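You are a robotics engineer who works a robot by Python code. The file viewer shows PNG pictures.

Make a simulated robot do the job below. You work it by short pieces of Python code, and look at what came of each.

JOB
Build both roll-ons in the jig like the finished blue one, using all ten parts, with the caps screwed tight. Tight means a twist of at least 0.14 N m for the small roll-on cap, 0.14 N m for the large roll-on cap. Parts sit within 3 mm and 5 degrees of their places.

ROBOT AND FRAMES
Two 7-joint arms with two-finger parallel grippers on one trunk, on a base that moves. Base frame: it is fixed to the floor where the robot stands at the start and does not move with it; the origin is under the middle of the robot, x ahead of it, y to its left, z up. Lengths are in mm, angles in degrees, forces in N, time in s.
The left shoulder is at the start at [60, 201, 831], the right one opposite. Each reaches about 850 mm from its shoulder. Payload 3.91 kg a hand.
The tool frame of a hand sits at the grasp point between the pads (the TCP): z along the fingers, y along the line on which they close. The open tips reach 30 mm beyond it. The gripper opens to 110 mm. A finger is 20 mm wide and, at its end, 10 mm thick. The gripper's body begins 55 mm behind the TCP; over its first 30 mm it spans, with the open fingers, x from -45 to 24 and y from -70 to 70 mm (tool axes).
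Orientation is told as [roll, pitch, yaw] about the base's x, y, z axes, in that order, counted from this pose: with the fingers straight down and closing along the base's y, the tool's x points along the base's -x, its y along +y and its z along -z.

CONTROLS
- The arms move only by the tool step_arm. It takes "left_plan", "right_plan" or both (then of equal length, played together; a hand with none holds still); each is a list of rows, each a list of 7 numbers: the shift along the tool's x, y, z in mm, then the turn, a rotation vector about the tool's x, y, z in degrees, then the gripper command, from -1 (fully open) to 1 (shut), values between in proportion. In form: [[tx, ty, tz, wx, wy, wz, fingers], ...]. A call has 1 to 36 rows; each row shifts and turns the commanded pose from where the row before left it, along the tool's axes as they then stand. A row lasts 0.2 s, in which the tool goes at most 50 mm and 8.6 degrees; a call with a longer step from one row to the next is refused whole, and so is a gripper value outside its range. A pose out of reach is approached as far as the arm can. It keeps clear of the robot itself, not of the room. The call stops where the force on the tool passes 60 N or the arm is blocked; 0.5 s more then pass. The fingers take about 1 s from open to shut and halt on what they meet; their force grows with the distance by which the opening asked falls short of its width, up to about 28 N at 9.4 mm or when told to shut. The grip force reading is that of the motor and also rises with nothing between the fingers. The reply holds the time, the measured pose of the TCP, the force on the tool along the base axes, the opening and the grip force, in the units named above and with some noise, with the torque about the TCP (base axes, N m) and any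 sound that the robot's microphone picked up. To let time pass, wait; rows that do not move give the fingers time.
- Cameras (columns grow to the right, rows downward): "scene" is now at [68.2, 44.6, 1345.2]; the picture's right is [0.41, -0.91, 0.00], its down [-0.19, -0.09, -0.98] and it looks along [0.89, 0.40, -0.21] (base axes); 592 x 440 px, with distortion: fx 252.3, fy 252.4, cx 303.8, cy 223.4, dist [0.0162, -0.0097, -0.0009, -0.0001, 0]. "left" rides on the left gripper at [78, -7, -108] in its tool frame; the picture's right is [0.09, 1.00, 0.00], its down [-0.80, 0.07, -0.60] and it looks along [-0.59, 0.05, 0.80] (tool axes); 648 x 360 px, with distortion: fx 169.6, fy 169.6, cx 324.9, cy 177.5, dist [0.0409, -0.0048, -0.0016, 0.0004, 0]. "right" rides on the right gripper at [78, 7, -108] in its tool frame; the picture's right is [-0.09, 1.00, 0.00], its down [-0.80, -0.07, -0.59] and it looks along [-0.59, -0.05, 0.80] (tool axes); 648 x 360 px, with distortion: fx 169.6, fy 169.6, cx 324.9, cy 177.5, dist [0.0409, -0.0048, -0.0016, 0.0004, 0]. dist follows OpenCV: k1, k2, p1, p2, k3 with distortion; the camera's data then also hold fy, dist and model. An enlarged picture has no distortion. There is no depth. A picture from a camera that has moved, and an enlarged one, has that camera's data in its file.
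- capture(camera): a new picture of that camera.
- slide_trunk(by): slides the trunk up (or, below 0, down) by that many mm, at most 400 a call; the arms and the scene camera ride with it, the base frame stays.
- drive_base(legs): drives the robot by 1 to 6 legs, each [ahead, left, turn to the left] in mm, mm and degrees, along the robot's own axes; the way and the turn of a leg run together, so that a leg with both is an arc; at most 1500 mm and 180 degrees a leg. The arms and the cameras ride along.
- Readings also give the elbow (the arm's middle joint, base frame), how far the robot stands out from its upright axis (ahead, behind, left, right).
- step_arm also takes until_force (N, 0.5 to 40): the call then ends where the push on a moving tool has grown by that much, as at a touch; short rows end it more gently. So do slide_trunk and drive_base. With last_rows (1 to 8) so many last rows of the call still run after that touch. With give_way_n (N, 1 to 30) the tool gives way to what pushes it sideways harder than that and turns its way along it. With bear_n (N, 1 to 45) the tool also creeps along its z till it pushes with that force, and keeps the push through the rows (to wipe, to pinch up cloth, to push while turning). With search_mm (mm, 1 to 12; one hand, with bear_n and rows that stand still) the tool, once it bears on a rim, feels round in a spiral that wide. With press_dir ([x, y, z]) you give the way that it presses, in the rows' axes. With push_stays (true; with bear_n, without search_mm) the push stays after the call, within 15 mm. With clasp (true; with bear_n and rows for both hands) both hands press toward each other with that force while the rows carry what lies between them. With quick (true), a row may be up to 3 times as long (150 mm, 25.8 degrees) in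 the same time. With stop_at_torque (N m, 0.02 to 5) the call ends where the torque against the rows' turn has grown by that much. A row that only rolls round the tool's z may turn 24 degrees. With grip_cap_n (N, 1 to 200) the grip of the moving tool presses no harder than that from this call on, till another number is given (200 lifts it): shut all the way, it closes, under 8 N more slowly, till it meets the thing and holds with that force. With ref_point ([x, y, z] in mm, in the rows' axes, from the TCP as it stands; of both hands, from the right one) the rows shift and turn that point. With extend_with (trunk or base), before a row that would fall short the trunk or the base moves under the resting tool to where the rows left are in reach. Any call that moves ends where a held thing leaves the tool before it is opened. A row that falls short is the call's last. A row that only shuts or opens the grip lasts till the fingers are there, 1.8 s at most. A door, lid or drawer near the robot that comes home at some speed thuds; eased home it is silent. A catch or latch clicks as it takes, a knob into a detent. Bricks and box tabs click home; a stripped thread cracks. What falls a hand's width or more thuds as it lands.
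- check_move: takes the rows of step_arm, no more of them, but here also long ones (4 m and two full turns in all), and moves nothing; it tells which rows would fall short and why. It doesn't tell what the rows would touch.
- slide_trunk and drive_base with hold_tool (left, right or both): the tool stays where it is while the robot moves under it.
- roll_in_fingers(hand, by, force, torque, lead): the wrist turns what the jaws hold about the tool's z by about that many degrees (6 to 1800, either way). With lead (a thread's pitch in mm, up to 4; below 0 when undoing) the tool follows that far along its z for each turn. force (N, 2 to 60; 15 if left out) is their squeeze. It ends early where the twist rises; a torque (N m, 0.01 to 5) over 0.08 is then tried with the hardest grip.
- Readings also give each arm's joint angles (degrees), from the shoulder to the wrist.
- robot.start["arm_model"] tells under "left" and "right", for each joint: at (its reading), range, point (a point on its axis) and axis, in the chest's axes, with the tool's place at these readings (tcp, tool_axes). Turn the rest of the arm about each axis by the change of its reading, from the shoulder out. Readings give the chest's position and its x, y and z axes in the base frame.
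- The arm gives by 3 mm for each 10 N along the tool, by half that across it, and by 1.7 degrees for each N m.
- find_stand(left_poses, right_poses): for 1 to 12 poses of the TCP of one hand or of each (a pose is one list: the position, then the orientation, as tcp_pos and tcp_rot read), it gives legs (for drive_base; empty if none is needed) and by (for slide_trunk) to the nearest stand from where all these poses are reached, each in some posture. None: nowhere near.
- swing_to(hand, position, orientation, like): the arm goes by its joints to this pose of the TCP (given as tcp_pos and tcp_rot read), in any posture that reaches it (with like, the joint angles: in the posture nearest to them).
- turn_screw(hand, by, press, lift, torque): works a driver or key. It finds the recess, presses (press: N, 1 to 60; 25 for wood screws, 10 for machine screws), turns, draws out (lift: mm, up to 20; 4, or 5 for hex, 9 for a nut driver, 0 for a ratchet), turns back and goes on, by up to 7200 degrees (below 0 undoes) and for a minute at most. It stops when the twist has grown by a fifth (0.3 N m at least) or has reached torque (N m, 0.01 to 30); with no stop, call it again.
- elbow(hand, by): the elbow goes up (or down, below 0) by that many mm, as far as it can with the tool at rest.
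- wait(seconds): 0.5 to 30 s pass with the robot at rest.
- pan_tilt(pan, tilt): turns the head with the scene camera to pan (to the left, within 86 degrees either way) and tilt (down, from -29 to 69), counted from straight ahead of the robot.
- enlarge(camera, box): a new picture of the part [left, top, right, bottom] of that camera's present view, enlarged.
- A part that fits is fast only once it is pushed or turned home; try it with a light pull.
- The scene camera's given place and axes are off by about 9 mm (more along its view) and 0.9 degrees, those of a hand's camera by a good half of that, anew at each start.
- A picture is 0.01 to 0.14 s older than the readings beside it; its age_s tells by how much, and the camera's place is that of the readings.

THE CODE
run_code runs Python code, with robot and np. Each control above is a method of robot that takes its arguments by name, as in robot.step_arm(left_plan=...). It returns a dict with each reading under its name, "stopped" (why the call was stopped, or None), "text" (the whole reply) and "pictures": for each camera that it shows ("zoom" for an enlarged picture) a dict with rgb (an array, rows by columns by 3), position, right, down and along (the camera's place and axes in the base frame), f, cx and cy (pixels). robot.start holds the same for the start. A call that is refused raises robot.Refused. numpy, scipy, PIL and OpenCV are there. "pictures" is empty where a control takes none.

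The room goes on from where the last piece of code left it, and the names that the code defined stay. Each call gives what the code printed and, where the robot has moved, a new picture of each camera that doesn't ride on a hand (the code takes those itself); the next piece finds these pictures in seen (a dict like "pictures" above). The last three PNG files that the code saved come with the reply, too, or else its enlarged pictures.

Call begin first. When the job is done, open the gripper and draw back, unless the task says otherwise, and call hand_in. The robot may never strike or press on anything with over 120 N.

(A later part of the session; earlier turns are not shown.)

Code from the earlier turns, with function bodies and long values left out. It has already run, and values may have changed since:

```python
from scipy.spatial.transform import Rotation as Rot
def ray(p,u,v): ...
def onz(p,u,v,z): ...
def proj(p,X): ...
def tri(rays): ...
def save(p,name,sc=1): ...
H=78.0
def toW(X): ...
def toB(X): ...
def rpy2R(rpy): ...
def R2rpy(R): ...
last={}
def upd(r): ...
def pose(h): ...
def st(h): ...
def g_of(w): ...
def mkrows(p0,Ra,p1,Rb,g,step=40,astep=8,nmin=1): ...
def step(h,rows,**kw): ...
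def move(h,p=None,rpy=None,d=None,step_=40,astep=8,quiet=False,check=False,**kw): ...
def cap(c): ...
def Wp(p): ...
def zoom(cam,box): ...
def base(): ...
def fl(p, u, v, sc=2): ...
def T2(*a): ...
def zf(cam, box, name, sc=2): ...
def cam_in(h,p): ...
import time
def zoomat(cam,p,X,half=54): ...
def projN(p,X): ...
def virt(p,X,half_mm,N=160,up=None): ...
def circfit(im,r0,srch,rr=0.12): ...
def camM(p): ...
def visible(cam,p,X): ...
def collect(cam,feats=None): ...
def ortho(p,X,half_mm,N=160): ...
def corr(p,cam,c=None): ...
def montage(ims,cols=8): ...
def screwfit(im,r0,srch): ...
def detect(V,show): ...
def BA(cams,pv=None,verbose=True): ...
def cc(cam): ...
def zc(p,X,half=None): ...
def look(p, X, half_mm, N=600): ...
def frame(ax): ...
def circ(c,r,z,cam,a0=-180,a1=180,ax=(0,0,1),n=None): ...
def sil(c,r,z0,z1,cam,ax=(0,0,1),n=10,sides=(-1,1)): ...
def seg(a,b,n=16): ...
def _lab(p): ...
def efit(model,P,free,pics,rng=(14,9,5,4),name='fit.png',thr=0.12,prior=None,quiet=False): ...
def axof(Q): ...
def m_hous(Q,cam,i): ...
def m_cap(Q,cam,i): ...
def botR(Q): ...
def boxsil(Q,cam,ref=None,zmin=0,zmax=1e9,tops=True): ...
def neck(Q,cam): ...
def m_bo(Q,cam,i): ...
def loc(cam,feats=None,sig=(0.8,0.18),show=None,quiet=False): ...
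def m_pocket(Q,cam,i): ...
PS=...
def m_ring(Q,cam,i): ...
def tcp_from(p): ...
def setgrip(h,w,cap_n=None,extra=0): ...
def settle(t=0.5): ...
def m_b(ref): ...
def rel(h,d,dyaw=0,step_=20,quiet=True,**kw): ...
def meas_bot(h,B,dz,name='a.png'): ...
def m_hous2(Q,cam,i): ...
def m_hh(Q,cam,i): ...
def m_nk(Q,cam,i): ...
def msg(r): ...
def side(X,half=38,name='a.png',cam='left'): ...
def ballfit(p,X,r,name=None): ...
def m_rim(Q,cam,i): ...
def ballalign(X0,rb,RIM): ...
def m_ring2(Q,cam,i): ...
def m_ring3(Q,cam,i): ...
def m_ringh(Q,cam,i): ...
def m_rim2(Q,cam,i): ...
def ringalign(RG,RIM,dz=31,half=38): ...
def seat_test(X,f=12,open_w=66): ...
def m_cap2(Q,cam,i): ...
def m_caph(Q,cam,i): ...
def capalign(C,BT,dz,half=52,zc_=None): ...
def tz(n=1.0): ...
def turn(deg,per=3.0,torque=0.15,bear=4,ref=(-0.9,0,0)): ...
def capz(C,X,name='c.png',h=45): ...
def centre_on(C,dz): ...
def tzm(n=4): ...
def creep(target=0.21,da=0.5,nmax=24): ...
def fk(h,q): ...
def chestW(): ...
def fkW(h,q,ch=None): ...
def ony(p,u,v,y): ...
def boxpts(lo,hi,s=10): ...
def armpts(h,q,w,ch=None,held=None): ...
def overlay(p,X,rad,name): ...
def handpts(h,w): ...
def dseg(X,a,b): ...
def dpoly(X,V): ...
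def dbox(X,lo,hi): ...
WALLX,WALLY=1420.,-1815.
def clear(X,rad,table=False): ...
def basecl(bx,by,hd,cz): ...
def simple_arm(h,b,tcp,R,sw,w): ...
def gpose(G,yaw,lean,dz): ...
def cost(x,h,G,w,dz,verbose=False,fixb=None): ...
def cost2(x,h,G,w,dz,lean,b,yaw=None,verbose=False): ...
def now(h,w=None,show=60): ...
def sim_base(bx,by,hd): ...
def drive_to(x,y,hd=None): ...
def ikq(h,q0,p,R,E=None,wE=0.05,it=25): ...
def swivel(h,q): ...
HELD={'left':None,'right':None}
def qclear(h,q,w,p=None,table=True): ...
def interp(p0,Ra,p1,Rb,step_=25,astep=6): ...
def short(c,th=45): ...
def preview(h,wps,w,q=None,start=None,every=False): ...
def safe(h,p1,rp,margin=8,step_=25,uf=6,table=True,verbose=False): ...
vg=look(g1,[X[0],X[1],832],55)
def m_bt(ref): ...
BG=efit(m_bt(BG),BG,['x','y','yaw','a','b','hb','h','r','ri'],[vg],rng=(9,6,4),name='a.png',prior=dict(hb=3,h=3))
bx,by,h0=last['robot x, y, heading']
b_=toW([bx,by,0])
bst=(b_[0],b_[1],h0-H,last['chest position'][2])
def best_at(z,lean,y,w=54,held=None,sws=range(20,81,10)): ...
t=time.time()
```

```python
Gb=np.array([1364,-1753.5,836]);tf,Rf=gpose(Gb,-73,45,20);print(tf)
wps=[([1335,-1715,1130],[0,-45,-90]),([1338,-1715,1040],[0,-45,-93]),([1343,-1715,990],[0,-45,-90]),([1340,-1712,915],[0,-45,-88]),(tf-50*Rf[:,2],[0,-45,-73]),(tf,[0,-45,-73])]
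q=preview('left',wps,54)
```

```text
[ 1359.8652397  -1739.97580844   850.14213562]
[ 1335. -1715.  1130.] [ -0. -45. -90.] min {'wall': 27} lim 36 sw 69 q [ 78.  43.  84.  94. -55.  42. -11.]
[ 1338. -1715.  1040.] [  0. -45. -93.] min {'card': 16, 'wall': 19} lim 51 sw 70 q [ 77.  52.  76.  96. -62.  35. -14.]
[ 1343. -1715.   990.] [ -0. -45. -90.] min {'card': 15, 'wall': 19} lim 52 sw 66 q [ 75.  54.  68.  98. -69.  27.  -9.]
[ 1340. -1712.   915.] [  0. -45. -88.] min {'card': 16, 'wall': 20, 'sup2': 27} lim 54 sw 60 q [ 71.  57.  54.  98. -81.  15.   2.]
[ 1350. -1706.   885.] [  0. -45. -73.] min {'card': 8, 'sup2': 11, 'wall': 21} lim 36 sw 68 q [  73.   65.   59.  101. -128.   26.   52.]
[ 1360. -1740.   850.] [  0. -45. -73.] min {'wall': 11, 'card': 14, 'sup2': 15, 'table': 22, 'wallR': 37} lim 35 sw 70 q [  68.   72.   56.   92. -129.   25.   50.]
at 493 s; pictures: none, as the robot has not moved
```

```python
setgrip('left',62)
ok=safe('left',[1335,-1715,1130],[0,-45,-90],uf=4) and safe('left',[1338,-1715,1040],[0,-45,-93],step_=18,uf=4,verbose=True)
g2=cc('left');save(g2['rgb'][::-1,::-1],'a.png',2)
upd(robot.pan_tilt(pan=35,tilt=40));s=cc('scene');save(look(s,[1330,-1620,1100],230,700),'b.png')
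```

```text
left W pos [ 1320.1 -1688.4  1151.6] rpy [  0.   -9.6 -79.8] F [-0.2  0.8  0.5] M [-0.03 -0.03  0.04] w 62.5 gf 0.1 J [52.7, 36.1, 67.9, 76.2, -53.1, 83.0, 2.2] t 493.9 stop None
left W pos [ 1335.6 -1715.1  1130.3] rpy [  0.  -45.4 -90.1] F [-0.2  0.6 -0.7] M [ 0.03  0.03 -0.01] w 62.5 gf 0.0 J [77.8, 42.8, 83.6, 94.0, -55.1, 41.8, -10.7] t 498.7 stop None
    {'wall': 26} sw 69 lim [ 51.  75.  63.  58. 109.  73. 161.]
[ 1335. -1716.  1114.] {'wall': 26, 'card': 34} sw 69 pred 69
[ 1335. -1715.  1098.] {'wall': 25, 'card': 27} sw 70 pred 69
[ 1336. -1715.  1085.] {'card': 23, 'wall': 23} sw 70 pred 70
[ 1336. -1714.  1068.] {'card': 22, 'wall': 22} sw 70 pred 70
[ 1339. -1715.  1055.] {'wall': 19, 'card': 20} sw 69 pred 70
[ 1338. -1714.  1040.] {'card': 16, 'wall': 20} sw 70 pred 69
left W pos [ 1338.  -1714.   1039.6] rpy [  0.1 -45.  -92.9] F [-0.8  0.  -0.2] M [ 0.02 -0.03 -0.03] w 62.5 gf 0.1 J [77.0, 51.9, 75.9, 96.6, -62.6, 34.7, -13.9] t 505.2 stop None
    {'card': 16, 'wall': 20} sw 70 lim [ 52.  66.  71.  55. 101.  80. 158.]
at 506 s; pictures: scene, a.png, b.png
```

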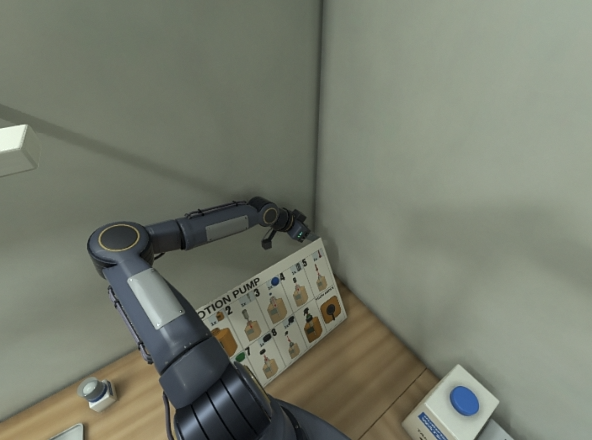

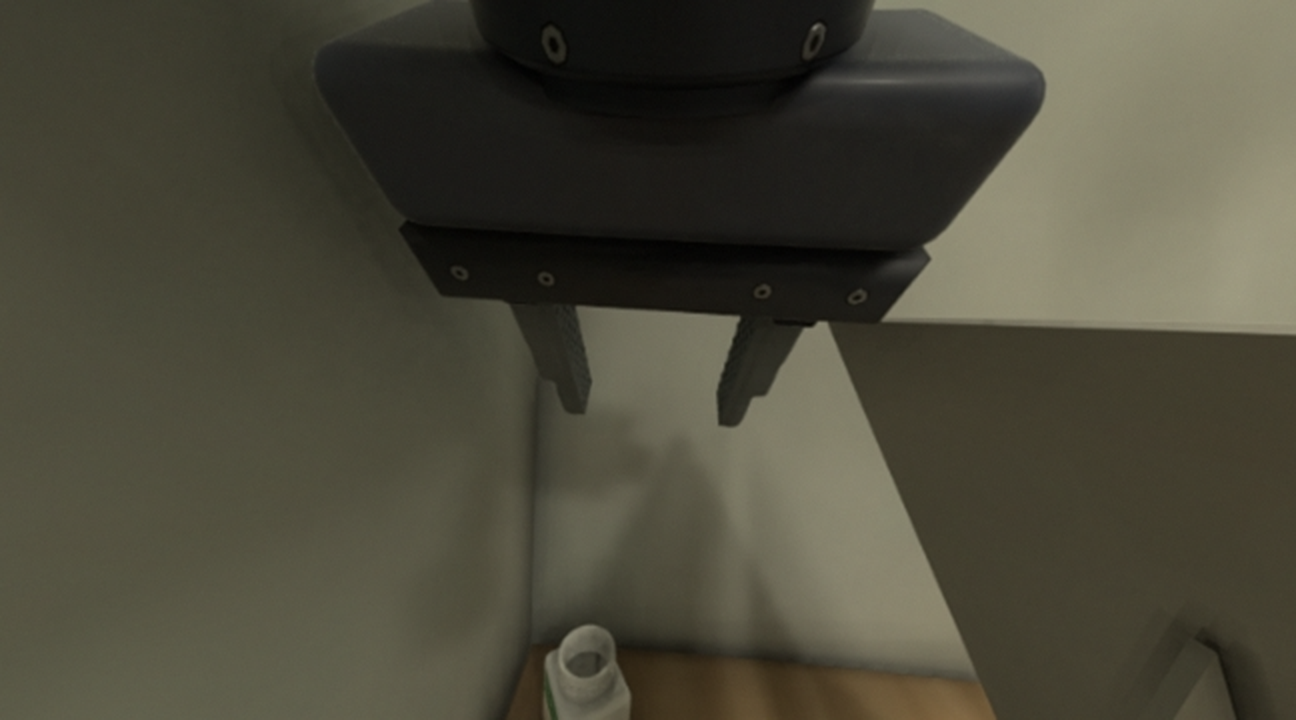

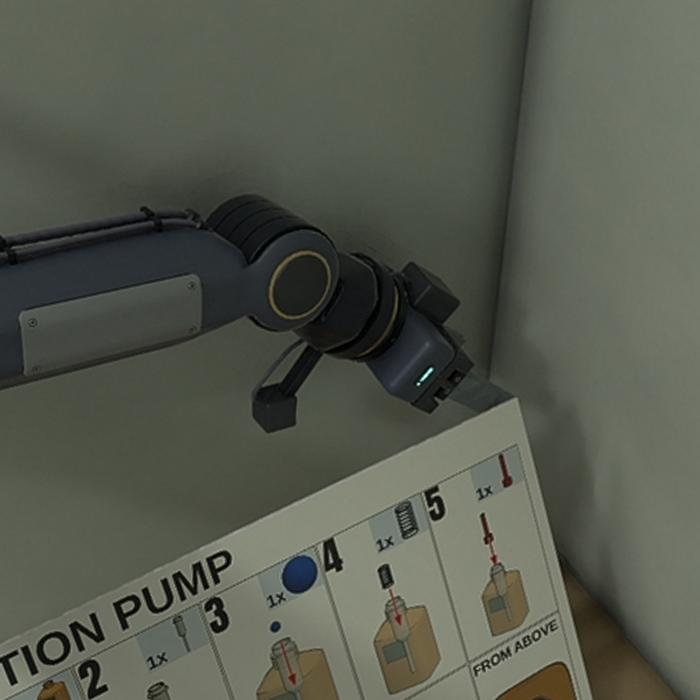

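```python
print(ony(g2,*fl(g2,1200,640),-1630).round(),ony(g2,*fl(g2,1218,652),-1626).round())
ok=safe('left',[1343,-1715,990],[0,-45,-90],step_=18,uf=4,verbose=True) and safe('left',[1340,-1712,915],[0,-45,-88],step_=18,uf=4,verbose=True)
settle();g3=cc('left');save(g3['rgb'][::-1,::-1],'a.png',2)
v=look(g3,[1364,-1753.5,830],50)
BG2=efit(m_bt(BG),BG,['x','y','yaw'],[v],rng=(25,15,9,5),name='b.png')
```

```text
[ 1240. -1630.  1009.] [ 1244. -1626.  1011.]
[ 1340. -1716.  1022.] {'card': 16, 'wall': 19} sw 69 pred 69
[ 1342. -1715.  1006.] {'card': 16, 'wall': 19} sw 67 pred 68
[ 1344. -1715.   989.] {'wall': 17, 'card': 18} sw 66 pred 66
left W pos [ 1344.3 -1714.8   989.2] rpy [  0.1 -44.7 -90.4] F [ 0.6  0.1 -0.7] M [ 0.04  0.03 -0.01] w 62.5 gf 0.0 J [74.8, 54.0, 67.7, 97.3, -68.0, 27.2, -9.5] t 509.6 stop None
    {'wall': 17, 'card': 18} sw 66 lim [ 54.  64.  79.  55.  96.  88. 162.]
[ 1343. -1715.   974.] {'card': 18, 'wall': 19} sw 66 pred 65
[ 1342. -1714.   959.] {'card': 19, 'wall': 20, 'sup2': 42} sw 64 pred 65
[ 1340. -1714.   945.] {'wall': 22, 'card': 24, 'sup2': 36} sw 63 pred 63
[ 1340. -1714.   930.] {'card': 17, 'wall': 23, 'sup2': 31} sw 61 pred 61
[ 1340. -1712.   916.] {'card': 16, 'wall': 23, 'sup2': 27} sw 59 pred 60
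left W pos [ 1340.2 -1712.4   916.2] rpy [ -0.1 -45.2 -88.1] F [ 0.   0.3 -0.3] M [-0.01 -0.02 -0.02] w 62.5 gf 0.0 J [70.6, 57.0, 54.1, 98.2, -81.4, 14.5, 3.3] t 515.0 stop None
    {'card': 16, 'wall': 23, 'sup2': 27} sw 59 lim [ 58.  61.  93.  54.  83. 100. 169.]
{'x': 1365.14, 'y': -1750.68, 'yaw': 28.21} med res 0.47
at 516 s; pictures: scene, a.png, b.png
```

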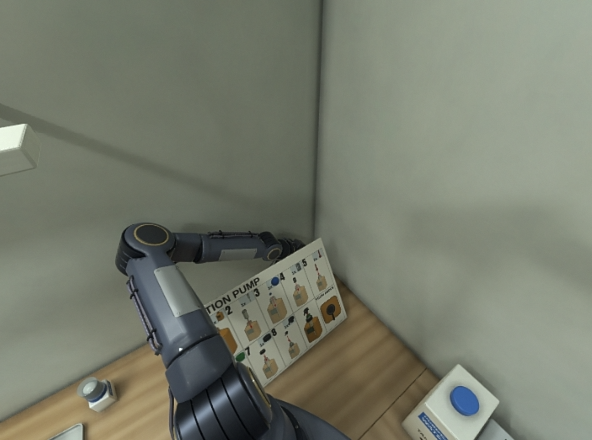

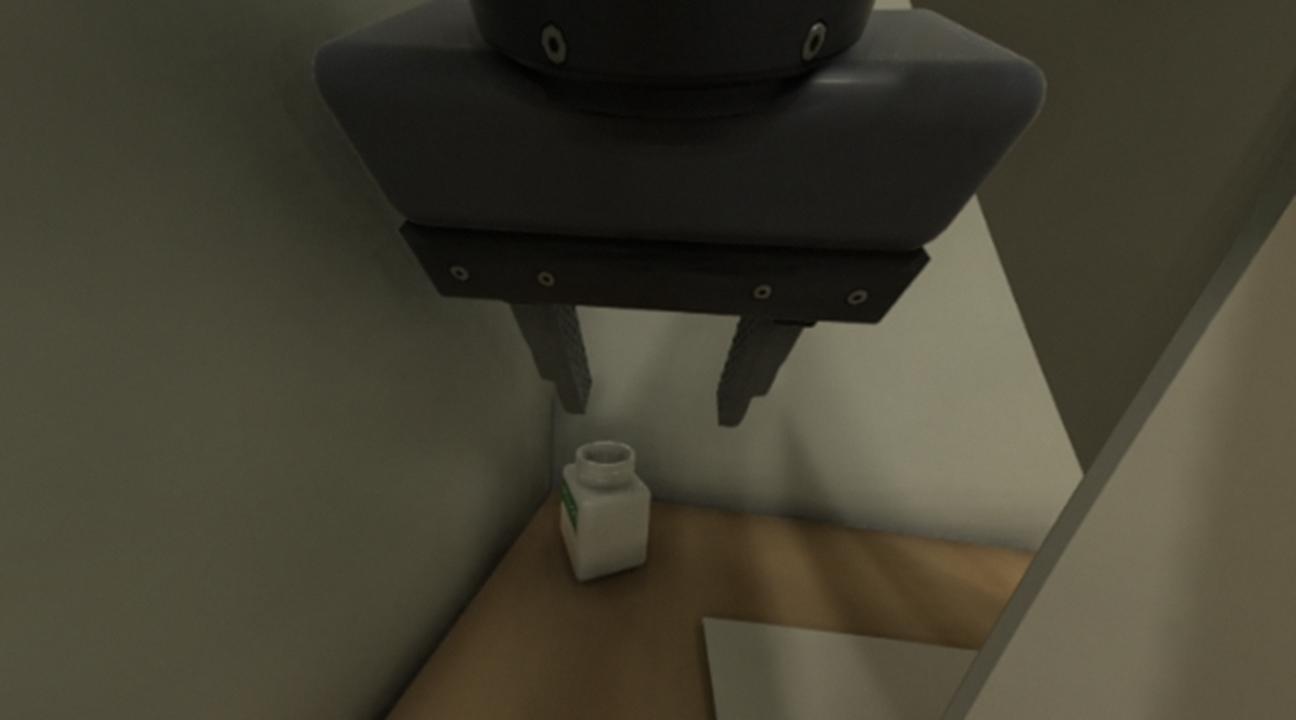

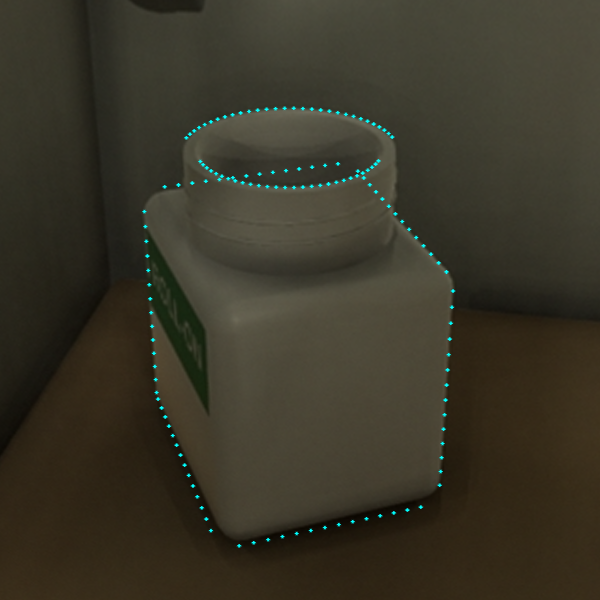

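```python
import inspect
def clear(X,rad,table=False):
    D=dict(card=dpoly(X,[[1098,-1304,800],[1118,-1724,800],[1266,-1714,1064],[1247,-1295,1064]])-2,
      sup1=dpoly(X,[[1110,-1388,800],[1284,-1379,800],[1231,-1381,1010]])-3,sup2=dpoly(X,[[1120,-1637,800],[1296,-1628,800],[1243,-1629,1010]])-3,
      wall=WALLX-X[:,0],wallR=X[:,1]-WALLY,
      lampL=np.minimum(dbox(X,[1112,-1282,1485],[1175,-250,1522]),dbox(X,[1112,-1200,1480],[1420,-1100,1540])),
      lampR=np.minimum(dbox(X,[-100,-1580,1485],[830,-1514,1522]),dbox(X,[640,-1820,1480],[760,-1514,1540])),
      tank=dbox(X,[740,-1800,800],[890,-1640,1030]),devs=dbox(X,[-200,-1800,800],[740,-1630,1080]),
      sample=dbox(X,[1300,-1070,800],[1355,-1018,896]),orange=dbox(X,[958,-1062,800],[1012,-998,912]),tray=dbox(X,[1170,-1010,800],[1340,-690,945]),cups=dbox(X,[990,-1245,800],[1240,-1160,855]))
    if table: D['table']=X[:,2]-800
    return {k:float((v-rad).min()) for k,v in D.items()}
Gb=np.array([1364.8,-1752,836]);tf,Rf=gpose(Gb,-75,45,20);pre=tf-48*Rf[:,2]+[1,0,0];print(tf,pre)
q=preview('left',[(pre,[0,-45,-75]),(tf,[0,-45,-75])],62)
ok=safe('left',pre,[0,-45,-75],step_=10,uf=4,verbose=True)
settle();g4=cc('left');save(g4['rgb'][::-1,::-1],'a.png',2)
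v=look(g4,[1364,-1753.5,830],50)
BG2=efit(m_b(BG),BG2,['x','y','z','yaw'],[v],rng=(15,9,5),name='b.png',prior=dict(z=0.2));T,R=tcp_from(g4);print(T.round(1),R.T@(np.array([BG2['x'],BG2['y'],BG2['z']+35.7])-T))
```

```text
[ 1361.13974596 -1738.33974596   850.14213562] [ 1353.35513627 -1705.55513627   884.08326112]
[ 1353. -1706.   884.] [  0. -45. -75.] min {'sup2': 10, 'card': 16, 'wall': 16} lim 40 sw 66 q [  73.   64.   57.  100. -124.   23.   48.]
[ 1361. -1738.   850.] [  0. -45. -75.] min {'wall': 9, 'sup2': 13, 'card': 20, 'table': 22, 'wallR': 39} lim 39 sw 68 q [  67.   71.   54.   91. -125.   22.   46.]
[ 1344. -1712.   908.] {'card': 15, 'sup2': 19, 'wall': 21} sw 56 pred 53
[ 1346. -1708.   899.] {'sup2': 15, 'card': 15, 'wall': 20} sw 56 pred 59
[ 1350. -1708.   892.] {'sup2': 12, 'card': 15, 'wall': 18} sw 62 pred 61
[ 1353. -1706.   883.] {'sup2': 9, 'card': 16, 'wall': 17} sw 66 pred 66
left W pos [ 1353.  -1706.3   882.9] rpy [  0.3 -45.  -74.8] F [0.3 0.4 0.4] M [ 0.04 -0.03  0.04] w 62.5 gf 0.2 J [72.6, 64.5, 57.0, 100.3, -125.9, 23.7, 49.7] t 518.9 stop None
    {'sup2': 9, 'card': 16, 'wall': 17} sw 66 lim [ 56.  54.  90.  52.  38.  91. 122.]
{'x': 1365.66, 'y': -1753.21, 'z': 798.63, 'yaw': 30.12} med res 0.24
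[ 1352.  -1705.6   882.5] [-1.075498    0.45441569 69.08878848]
at 519 s; pictures: scene, a.png, b.png
```

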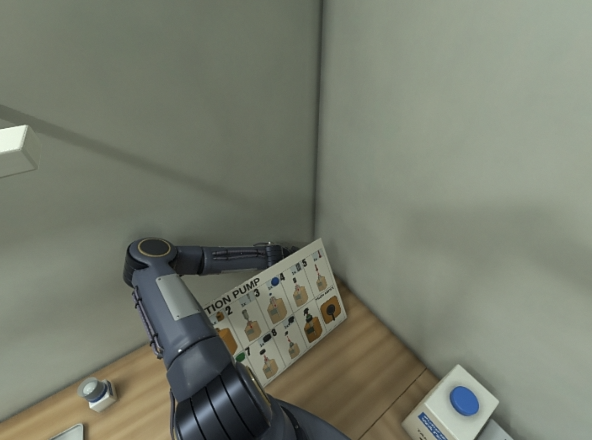

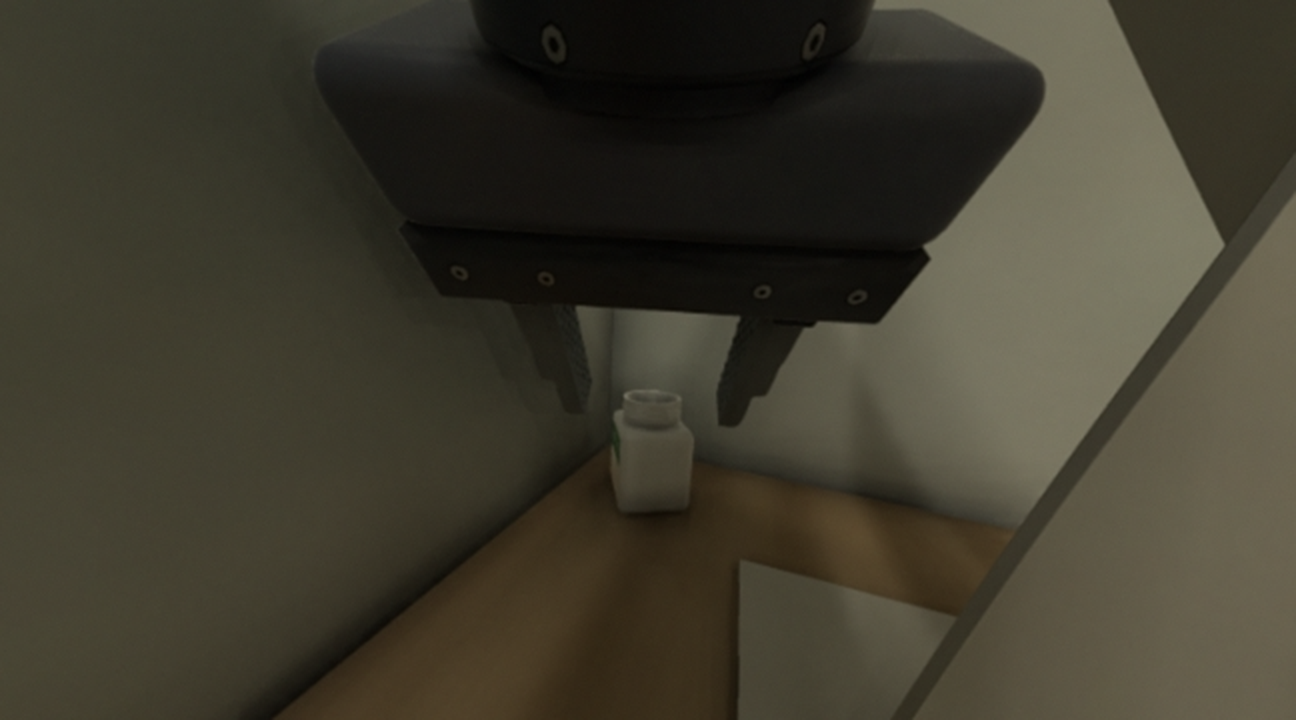

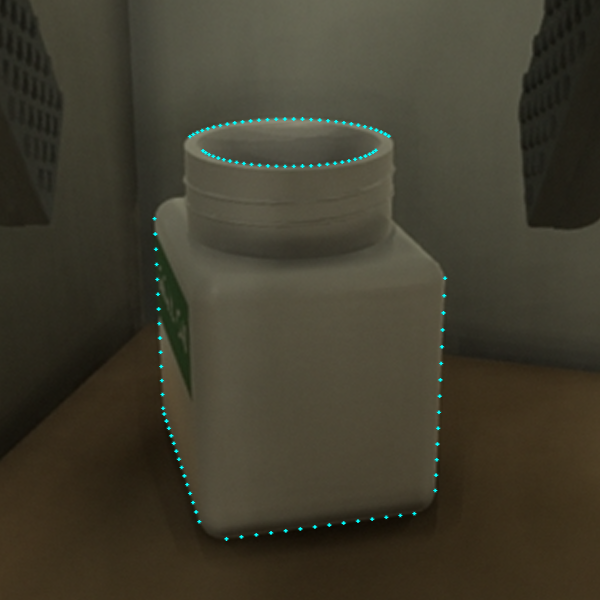

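```python
p0,R=pose('left')
ok=safe('left',p0+R@np.array([1,0,50]),R,step_=10,uf=3,margin=6,verbose=True)
if ok:
    g5=cc('left');save(look(g5,[1365,-1753,835],55),'a.png')
    r=setgrip('left',0,cap_n=16,extra=2);msg(r)
    g6=cc('left');v=look(g6,[1365,-1753,835],55);save(v,'b.png')
```

```text
[ 1353. -1712.   878.] {'sup2': 11, 'wall': 17, 'card': 19} sw 67 pred 67
[ 1356. -1718.   872.] {'wall': 14, 'sup2': 16, 'card': 24, 'table': 44} sw 67 pred 67
[ 1356. -1723.   866.] {'wall': 14, 'sup2': 20, 'card': 26, 'table': 37} sw 67 pred 68
[ 1357. -1728.   858.] {'wall': 13, 'sup2': 24, 'card': 27, 'table': 30} sw 68 pred 68
[ 1360. -1734.   853.] {'wall': 10, 'sup2': 22, 'card': 24, 'table': 24, 'wallR': 42} sw 68 pred 68
[ 1362. -1740.   846.] {'wall': 8, 'table': 17, 'sup2': 18, 'card': 20, 'wallR': 37} sw 68 pred 69
left W pos [ 1361.9 -1740.3   845.8] rpy [  0.1 -44.8 -74.7] F [ 0.8 -0.4  0.7] M [ 0.01 -0.03 -0.01] w 62.5 gf 0.1 J [67.2, 71.0, 54.2, 91.2, -126.7, 22.6, 47.8] t 523.9 stop None
    {'wall': 8, 'table': 17, 'sup2': 18, 'card': 20, 'wallR': 37} sw 68 lim [ 62.  47.  93.  61.  37.  92. 124.]
left W pos [ 1360.2 -1738.5   847.7] rpy [  0.2 -45.1 -74.8] F [ 0.9 -1.7  2.4] M [-0.03 -0.04  0.02] w 39.2 gf 14.1 J [67.4, 71.0, 54.4, 91.4, -127.1, 22.6, 48.0] t 526.1 stop None
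at 526 s; pictures: scene, a.png, b.png
```

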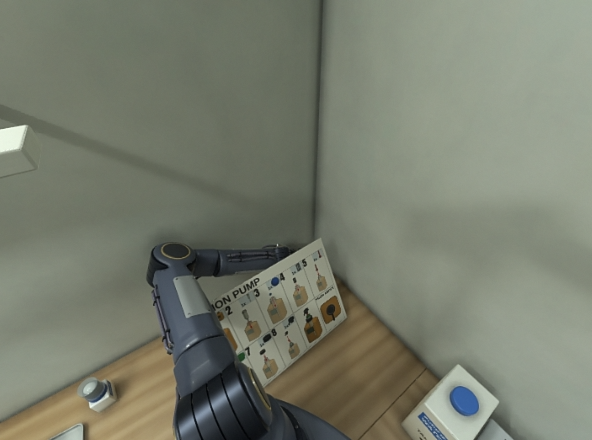

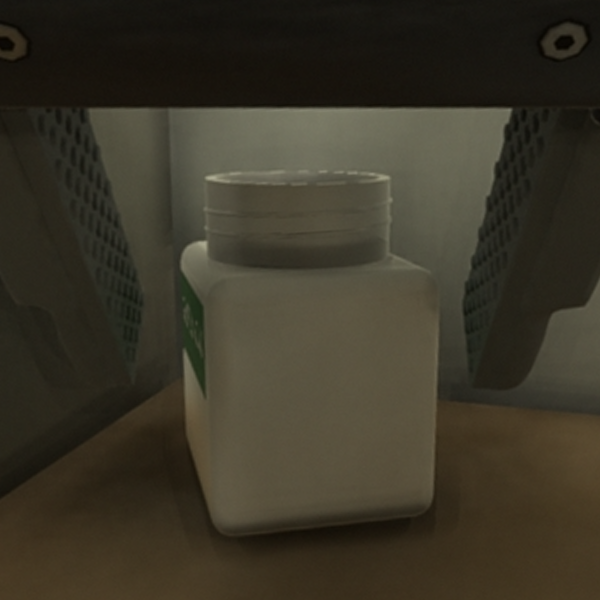

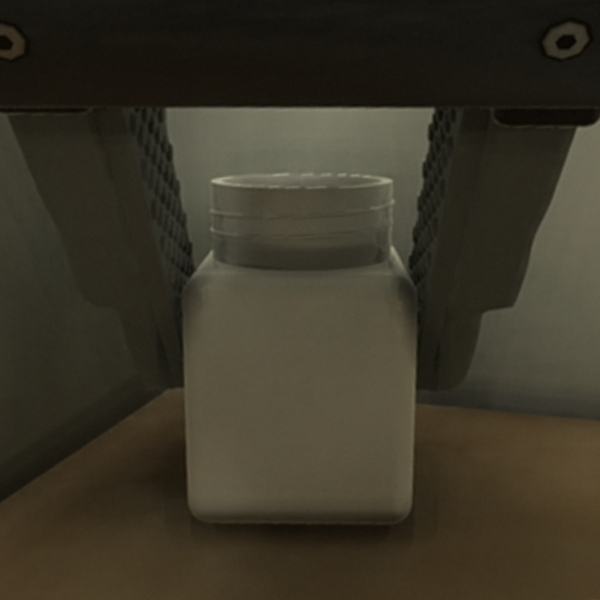

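```python
T,R=tcp_from(g6)
BG3=dict(BG2,yaw=15.2,z=800.3)
BG3=efit(m_b(BG3),BG3,['x','y','z','yaw'],[v],rng=(15,9,5),name='a.png',prior=dict(z=0.2))
Rb_=botR(BG3);cb_=np.array([BG3['x'],BG3['y'],BG3['z']]);print(R.T@(cb_-T))
HELD['left']=((boxpts([-19.7,-23.5,0],[19.7,23.5,58],12)@Rb_.T+cb_)-T)@R
BREL=(R.T@(cb_-T),R.T@Rb_)
wps=[([1353,-1732,866],[0,-45,-79]),([1341,-1715,915],[0,-45,-88]),([1343,-1715,990],[0,-45,-90]),([1338,-1715,1040],[0,-45,-93]),([1335,-1700,1150],[0,-45,-90])]
preview('left',wps,39)
for p_,rp in wps:
    if not safe('left',p_,rp,step_=16,uf=4,margin=6): break
```

```text
{'x': 1366.29, 'y': -1758.16, 'z': 797.91, 'yaw': 15.92} med res 0.56
[19.91332241 -0.06587663 48.80804513]
[ 1353. -1732.   866.] [ -0. -45. -79.] min {'wall': 12, 'sup2': 24, 'table': 29, 'card': 29, 'held_wallR': 32, 'held_wall': 34} lim 41 sw 62 q [  66.   65.   50.   93. -119.   17.   42.]
[ 1341. -1715.   915.] [  0. -45. -88.] min {'wall': 16, 'sup2': 19, 'card': 22, 'held_wallR': 41, 'held_wall': 44} lim 52 sw 27 q [  45.   44.   15.   97. -105.  -12.   46.]
[ 1343. -1715.   990.] [ -0. -45. -90.] min {'card': 19, 'wall': 19, 'sup2': 26} lim 44 sw 17 q [  33.   34.    1.   97. -120.  -23.   69.]
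[ 1338. -1715.  1040.] [  0. -45. -93.] min {'card': 17, 'wall': 19} lim 35 sw 14 q [  26.   28.   -6.   96. -129.  -29.   80.]
[ 1335. -1700.  1150.] [ -0. -45. -90.] min {'lampL': 18, 'wall': 20, 'card': 20} lim 19 sw 15 q [  14.   15.  -15.   94. -145.  -37.  104.]
left W pos [ 1353.9 -1732.8   865.8] rpy [  0.2 -44.8 -78.8] F [-0.5 -0.3 -0.7] M [ 0.01 -0.02 -0.03] w 39.2 gf 13.8 J [66.6, 65.3, 51.0, 93.6, -119.2, 17.6, 42.7] t 527.7 stop None
    {'wall': 14, 'sup2': 25, 'card': 30, 'held_wallR': 35, 'table': 37, 'held_wall': 38} sw 62 lim [ 62.  53.  96.  58.  45.  97. 129.]
left W pos [ 1341.7 -1714.9   914. ] rpy [ -0.4 -44.9 -88. ] F [-0.1 -0.5  0. ] M [ 0.02 -0.03 -0.01] w 39.2 gf 14.0 J [68.5, 55.6, 50.8, 97.1, -73.4, 12.7, -2.9] t 531.9 stop None
    {'card': 20, 'wall': 21, 'sup2': 23} sw 56 lim [ 60.  62.  96.  55.  91. 102. 169.]
left W pos [ 1342.8 -1714.    992.4] rpy [  0.3 -45.1 -89.8] F [ 0.1  0.2 -0.2] M [ 0.03 -0.01 -0.02] w 39.2 gf 14.2 J [73.3, 50.2, 63.2, 98.2, -63.2, 23.0, -10.8] t 537.1 stop None
    {'card': 18, 'wall': 20, 'sup2': 45} sw 61 lim [ 56.  68.  84.  54. 101.  92. 161.]
left W pos [ 1337.3 -1715.4  1038.3] rpy [ -0.4 -45.2 -93. ] F [ 0.6 -0.4  0.2] M [-0.03  0.    0.01] w 39.2 gf 14.2 J [76.1, 49.8, 72.8, 96.5, -57.5, 32.1, -17.3] t 540.5 stop None
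    {'card': 17, 'wall': 19} sw 67 lim [ 53.  68.  74.  56. 106.  83. 155.]
left W pos [ 1334.  -1701.5  1150. ] rpy [  0.4 -45.  -90.5] F [ 0.3 -0.3  0.3] M [-0.03 -0.03  0.02] w 39.2 gf 14.4 J [81.2, 38.0, 84.8, 94.4, -47.6, 42.2, -15.3] t 548.4 stop None
    {'wall': 28} sw 65 lim [ 48.  80.  62.  58. 116.  73. 157.]
at 548 s; pictures: scene, a.png
```

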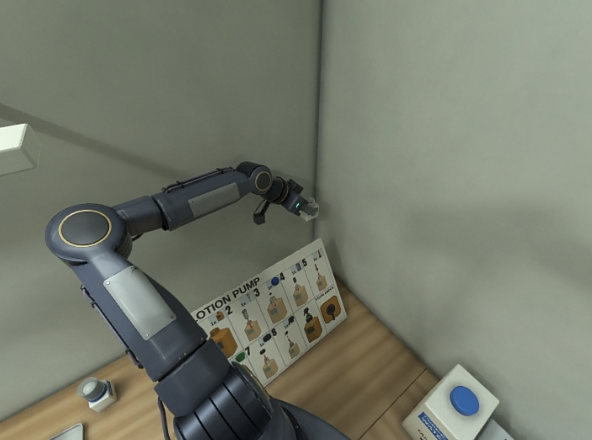

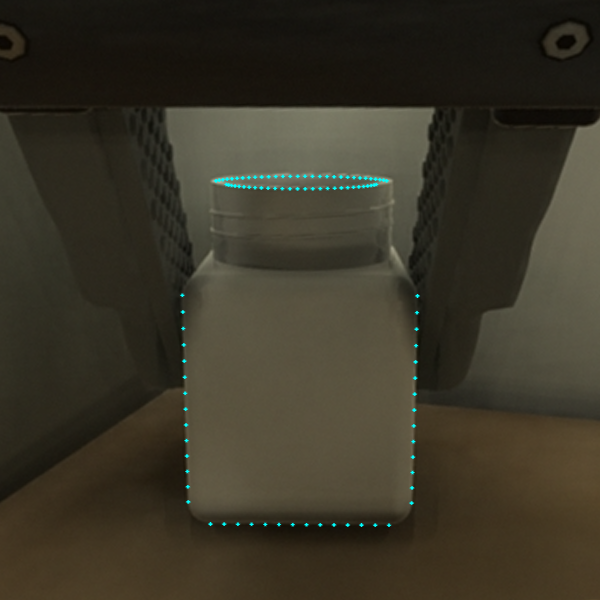

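```python
safe('left',[1300,-1700,1175],[0,-45,-85])
def sim_base(bx,by,hd):
    C=Rot.from_euler('z',hd,degrees=True).as_matrix();ch=(np.array([bx,by,last['chest position'][2]]),C);out={}
    for h in('left','right'):
        X,rad,tag=armpts(h,last[h+'_joint angles'],last[h+'_grip_width'],ch)
        if HELD[h] is not None:
            P,A,t,R=fkW(h,last[h+'_joint angles'],ch);X=np.vstack([X,HELD[h]@R.T+t]);rad=np.r_[rad,np.zeros(len(HELD[h]))]
        c=clear(X,rad,True);k=min(c,key=c.get);out[h]=(k,round(c[k]))
    print((round(bx),round(by),round(hd)),out,np.round(basecl(bx,by,hd,last['chest position'][2])))
for p_ in[(760,-1303),(730,-1286),(700,-1270),(660,-1170),(620,-1070),(580,-970),(548,-888)]: sim_base(*p_,-70.6)
for hd in(-50,-25,0): sim_base(548,-888,hd)
# housing from a straight stand with the right arm?
for b in[(740,-1000,0,1135),(740,-1100,0,1135),(700,-1000,-20,1135)]:
    print(b,np.round(basecl(*b)))
    for lean in(10,25,40,50):
        best=min(((cost2([y,s],'right',[1373,-1416,818],44,26,lean,b),y,s) for y in range(-90,10,10) for s in range(-90,31,15)))
        cost2(best[1:],'right',[1373,-1416,818],44,26,lean,b,None,True)
```

```text
left W pos [ 1301.4 -1698.1  1174.7] rpy [  0.  -45.  -85.1] F [ 0.1 -0.2 -0.3] M [-0.01  0.02  0.02] w 39.2 gf 14.5 J [83.2, 29.3, 86.6, 100.2, -47.1, 38.2, -3.8] t 550.9 stop None
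    {} sw 57 lim [ 46.  89.  60.  52. 117.  77. 168.]
(760, -1303, -71) {'left': ('lampL', 58), 'right': ('lampR', 69)} [49. 50. 72.]
(730, -1286, -71) {'left': ('lampL', 55), 'right': ('lampR', 69)} [66. 62. 89.]
(700, -1270, -71) {'left': ('lampL', 54), 'right': ('lampR', 69)} [ 82.  82. 105.]
(660, -1170, -71) {'left': ('lampL', 54), 'right': ('lampR', 84)} [163.  84. 205.]
(620, -1070, -71) {'left': ('lampL', 68), 'right': ('lampR', 148)} [203.  85. 305.]
(580, -970, -71) {'left': ('lampL', 88), 'right': ('table', 172)} [243. 103. 405.]
(548, -888, -71) {'left': ('lampL', 109), 'right': ('table', 172)} [275. 161. 437.]
(548, -888, -50) {'left': ('lampL', 122), 'right': ('table', 172)} [324. 214. 431.]
(548, -888, -25) {'left': ('lampL', 128), 'right': ('lampR', 150)} [356. 245. 426.]
(548, -888, 0) {'left': ('lampL', 201), 'right': ('devs', 132)} [301. 236. 424.]
(740, -1000, 0, 1135) [189.  32. 232.]
10 [-40 -15] {'card': 2, 'sup1': 37, 'wall': 2} j6 45 L 582 E [ 1117. -1272.  1226.]
25 [-60 -90] {'card': -3, 'sup1': 28, 'wall': 3} j6 56 L 552 E [ 1118. -1103.  1078.]
40 [-60 -90] {'card': 24, 'sup1': 15, 'wall': 14, 'cups': 38} j6 39 L 526 E [ 1097. -1059.  1061.]
50 [-60 -60] {'card': 34, 'sup1': 10, 'wall': 15, 'cups': 34} j6 12 L 518 E [ 1110. -1069.  1138.]
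(740, -1100, 0, 1135) [ 89.  37. 232.]
10 [-30 -15] {'card': 4, 'sup1': 17, 'wall': 10} j6 39 L 555 E [ 1117. -1313.  1249.]
25 [-70   0] {'card': -3, 'sup1': 32, 'wall': -3} j6 41 L 552 E [ 1118. -1315.  1247.]
40 [-60 -90] {'card': 15, 'sup1': 15, 'wall': 14, 'cups': 38} j6 42 L 519 E [ 1059. -1099.  1061.]
50 [-60 -75] {'card': 33, 'sup1': 10, 'wall': 15, 'cups': 34} j6 25 L 515 E [ 1059. -1089.  1094.]
(700, -1000, -20, 1135) [232.  70. 273.]
25 [-30  30] {'card': -32, 'sup1': 1, 'wall': 22} j6 45 L 631 E [ 1002. -1332.  1145.]
40 [-60 -90] {'card': -3, 'sup1': 15, 'wall': 14, 'cups': 38} j6 49 L 633 E [ 1015. -1176.  1062.]
50 [-60 -90] {'card': 22, 'sup1': 10, 'wall': 15, 'cups': 34} j6 41 L 623 E [ 1007. -1146.  1047.]
at 551 s; pictures: scene
```

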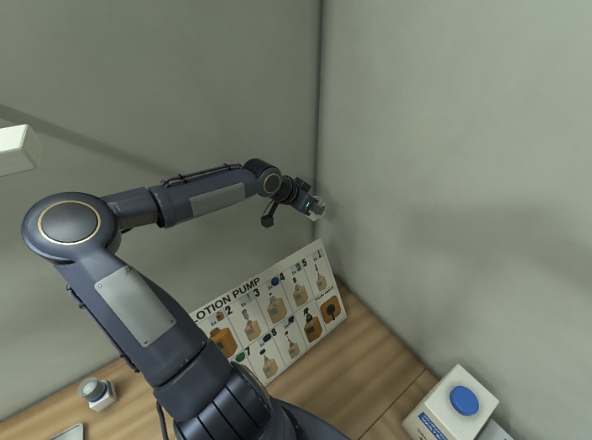

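```python
drive_to(700,-1270)
drive_to(548,-888)
r=upd(robot.drive_base(legs=[[0,0,float(H-last['robot x, y, heading'][2])]]));msg(r);base()
upd(robot.pan_tilt(pan=-10,tilt=45))
st('left');st('right');now('left');now('right')
```

```text
base W [  697.9 -1266.5     0. ] -70.7 chest z 1136.9 [557.0, 287.0, 531.0, 611.0]
base W [ 548.  -892.6    0. ] -71.1 chest z 1136.4 [557.0, 287.0, 531.0, 611.0]
base W [ 555.1 -892.8    0. ] -0.4000000000000057 chest z 1137.6 [558.0, 287.0, 531.0, 611.0]
left W pos [1074.5 -538.8 1176.6] rpy [  0.  -45.  -14.6] F [-0.5  1.  -0.5] M [-0.02  0.01  0.  ] w 39.2 gf 13.9 J [83.4, 29.3, 86.8, 100.3, -47.0, 38.1, -3.9] t 560.3 stop None
right W pos [  445.5 -1454.3  1003.4] rpy [  -0.3    0.  -115.1] F [ 0.4 -0.4  0.1] M [ 0.02 -0.02  0.  ] w 66.5 gf 0.1 J [59.9, 32.9, -79.2, 104.0, 53.0, 62.9, -40.9] t 560.3 stop None
   left clear {} E [ 630. -435. 1356.]
   right clear {} E [  701. -1344.  1352.]
at 560 s; pictures: scene
```

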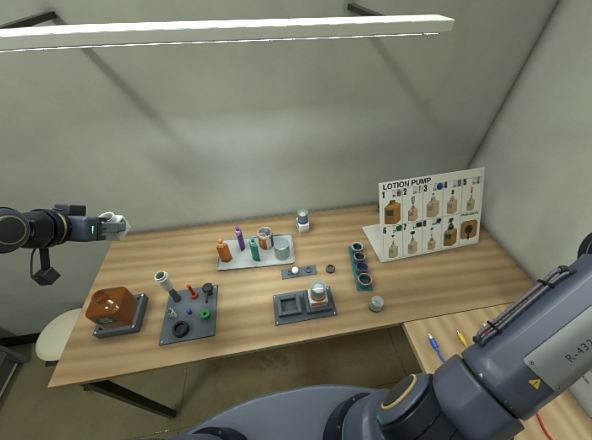

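```python
move('right',[650,-1450,1080],[0,0,-75],quiet=True)
move('right',[850,-1250,1120],[0,0,-10],quiet=True)
r=upd(robot.slide_trunk(by=-85));base()
move('right',[870,-1050,1020],[0,-25,30],quiet=True)
move('right',[880,-1000,960],[0,-25,30])
Rg=rpy2R([0,-45,-90.35]);Rg_b=Rg@BREL[1];print(Rot.from_matrix(Rg_b).as_euler('xyz',degrees=True))
tp=np.array([PS['x'],PS['y'],840])-Rg@BREL[0];print(tp)
preview('left',[([1000,-760,1050],[0,-45,-70]),(tp+[0,0,110],Rg),(tp,Rg)],39)
move('left',[1000,-760,1050],[0,-45,-70],step_=30,astep=6,quiet=True)
move('left',tp+[0,0,110],Rg,step_=25,astep=6,quiet=True)
move('left',tp+[0,0,20],Rg,step_=15,until_force=4);settle()
pl=loc('left');pr=loc('right')
save(pl['rgb'][::-1,::-1],'a.png',2);save(pr['rgb'][::-1,::-1],'b.png',2)
```

```text
base W [ 555.1 -892.8    0. ] -0.4000000000000057 chest z 1053.4 [558.0, 287.0, 533.0, 416.0]
right W pos [ 880.3 -999.1  959. ] rpy [ -0.1 -25.2  29.7] F [ 0.  -0.5  0.5] M [-0.02 -0.    0.01] w 66.5 gf 0.1 J [-93.4, 37.0, -86.3, 140.1, 62.1, 28.6, -72.7] t 569.8 stop None
[0.04783897 0.12145125 0.1604184 ]
[ 985.78268561 -915.20618747  888.593345  ]
[1000. -760. 1050.] [  0. -45. -70.] min {} lim 42 sw 78 q [ 62.  49.  92. 110. -43.  53. -32.]
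[ 986. -915.  999.] [  0. -45. -90.] min {} lim 42 sw 79 q [ 33.  61.  76. 105. -50.  49. -33.]
[ 986. -915.  889.] [  0. -45. -90.] min {'held_orange': 39} lim 44 sw 78 q [ 34.  71.  64. 107. -61.  38. -36.]
left W pos [ 985.1 -917.2  911. ] rpy [ -0.1 -45.2 -90.1] F [ 0.   0.3 -0.4] M [ 0.01  0.   -0.01] w 39.2 gf 14.3 J [33.6, 68.2, 65.5, 107.6, -58.0, 39.5, -35.5] t 578.0 stop None
left loc ['j_fl', 'j_bl'] [ 0.5  -0.31  0.61 -0.02  0.07  0.02] rms 0.014
right loc ['j_fl', 'j_fr', 'j_br', 'p_fr'] [ 0.69 -0.13 -0.62  0.02  0.02 -0.  ] rms 0.064
at 578 s; pictures: scene, a.png, b.png
```

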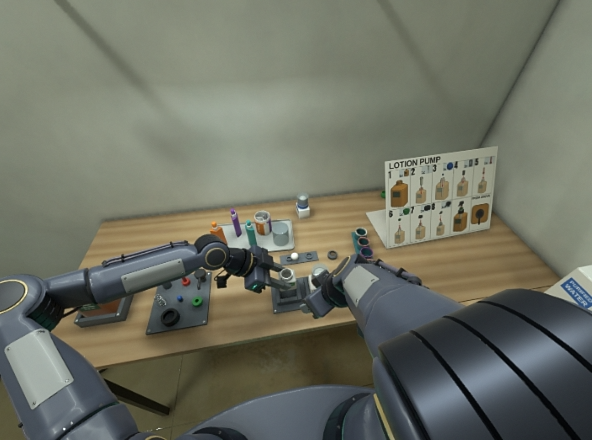

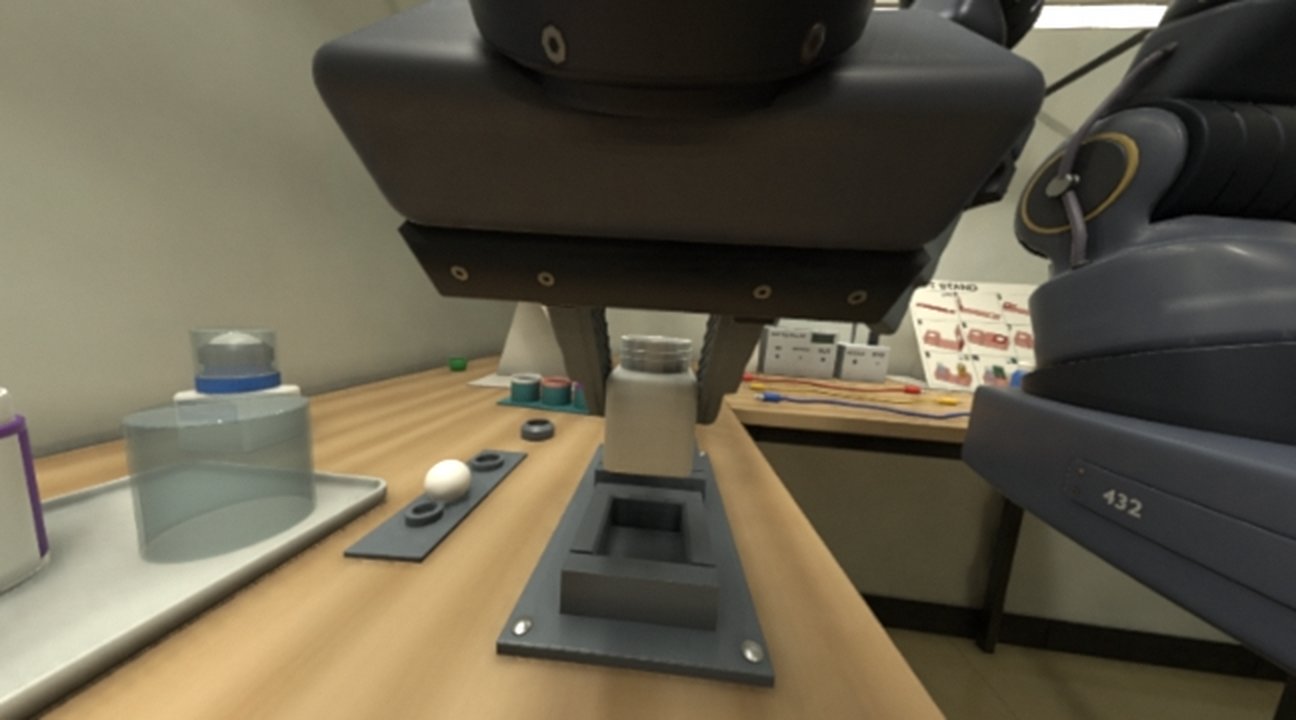

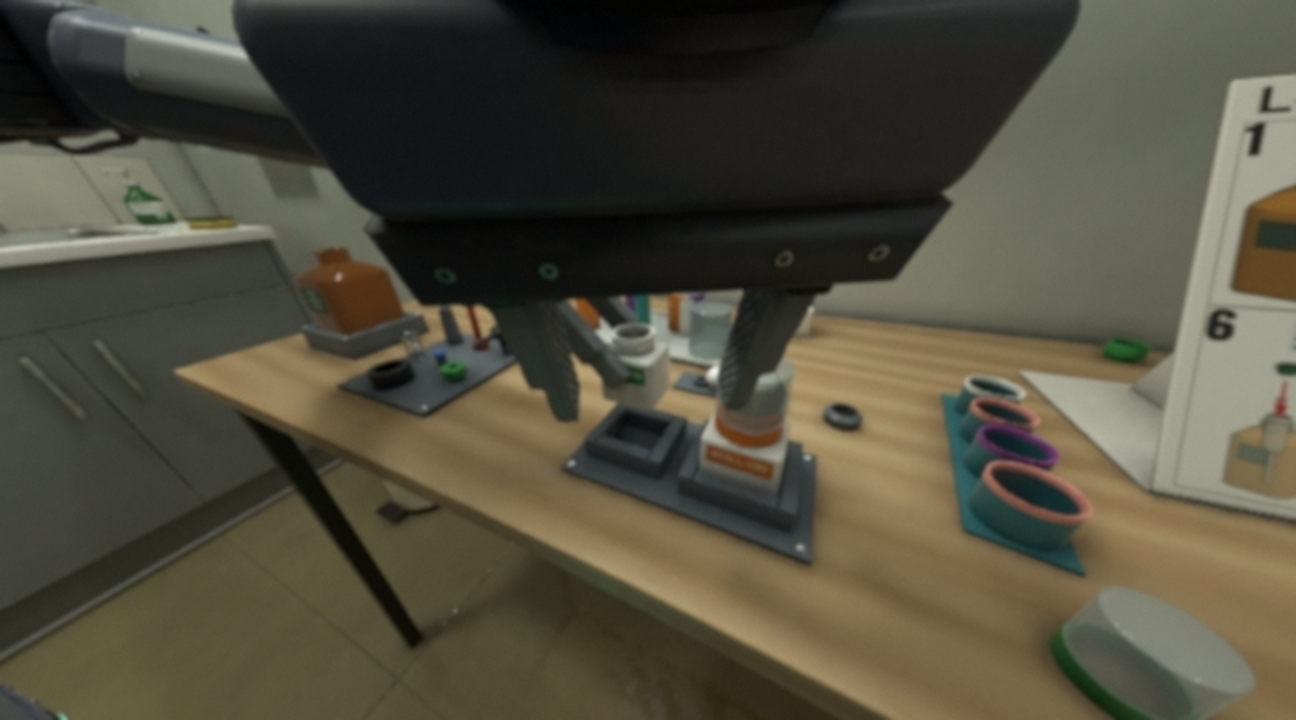

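```python
rel('left',[0,0,-30],step_=8,until_force=3);settle()
def meas_g(free=('x','y','z','yaw','rx','ry'),zmin=0):
    pl=loc('left');pr=loc('right');T,R=tcp_from(pl);c=T+R@BREL[0];e=Rot.from_matrix(R@BREL[1]).as_euler('xyz',degrees=True)
    Q=dict(BG,x=c[0],y=c[1],z=c[2],rx=e[0],ry=e[1],yaw=e[2])
    vl=look(pl,c+[0,0,22],48);vr=look(pr,c+[0,0,22],48)
    m=lambda ref:(lambda Q,cam,i: boxsil(Q,cam,ref,tops=False,zmin=zmin,zmax=(24 if zmin==0 else 1e9) if i==0 else 1e9)+(neck(Q,cam) if i else neck(Q,cam)[:1]+sil([Q['x'],Q['y'],Q['z']],Q['r'],Q['h']-3,Q['h']-0.5,cam,botR(Q)[:,2],n=4)))
    Q=efit(m(Q),Q,['x','y','z'],[vl,vr],rng=(25,15,9),name=None,quiet=True)
    Q=efit(m(Q),Q,list(free),[vl,vr],rng=(7,5,4),name='a.png');print('tcp',T.round(2),R2rpy(R).round(2));return Q,T,R
Qg,T,R=meas_g(('x','y','z','yaw','rx','ry','a','b','h','r','ri'));print(PS)
```

```text
left loc ['j_fl', 'j_bl'] [ 0.16  0.41 -0.11 -0.04 -0.01  0.06] rms 0.009
right loc ['j_fl', 'j_fr', 'j_br', 'p_fr'] [ 0.86 -0.18 -0.73  0.01 -0.   -0.01] rms 0.046
{'x': 986.15, 'y': -936.15, 'z': 830.56, 'yaw': 0.15, 'rx': -0.44, 'ry': 0.24, 'a': 19.56, 'b': 23.66, 'h': 58.17, 'r': 16.97, 'ri': 14.41} med res 0.26
tcp [ 986.39 -915.98  878.6 ] [-8.000e-02 -4.510e+01 -9.033e+01]
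{'x': 985.5920011155182, 'y': -935.6370582213486, 'z': 824.4271524595624, 'yaw': -0.3619398992460691, 'a': 22.509730213191002, 'b': 26.456324213475202, 'w': 9.515659257720412}
at 581 s; pictures: scene, a.png
```

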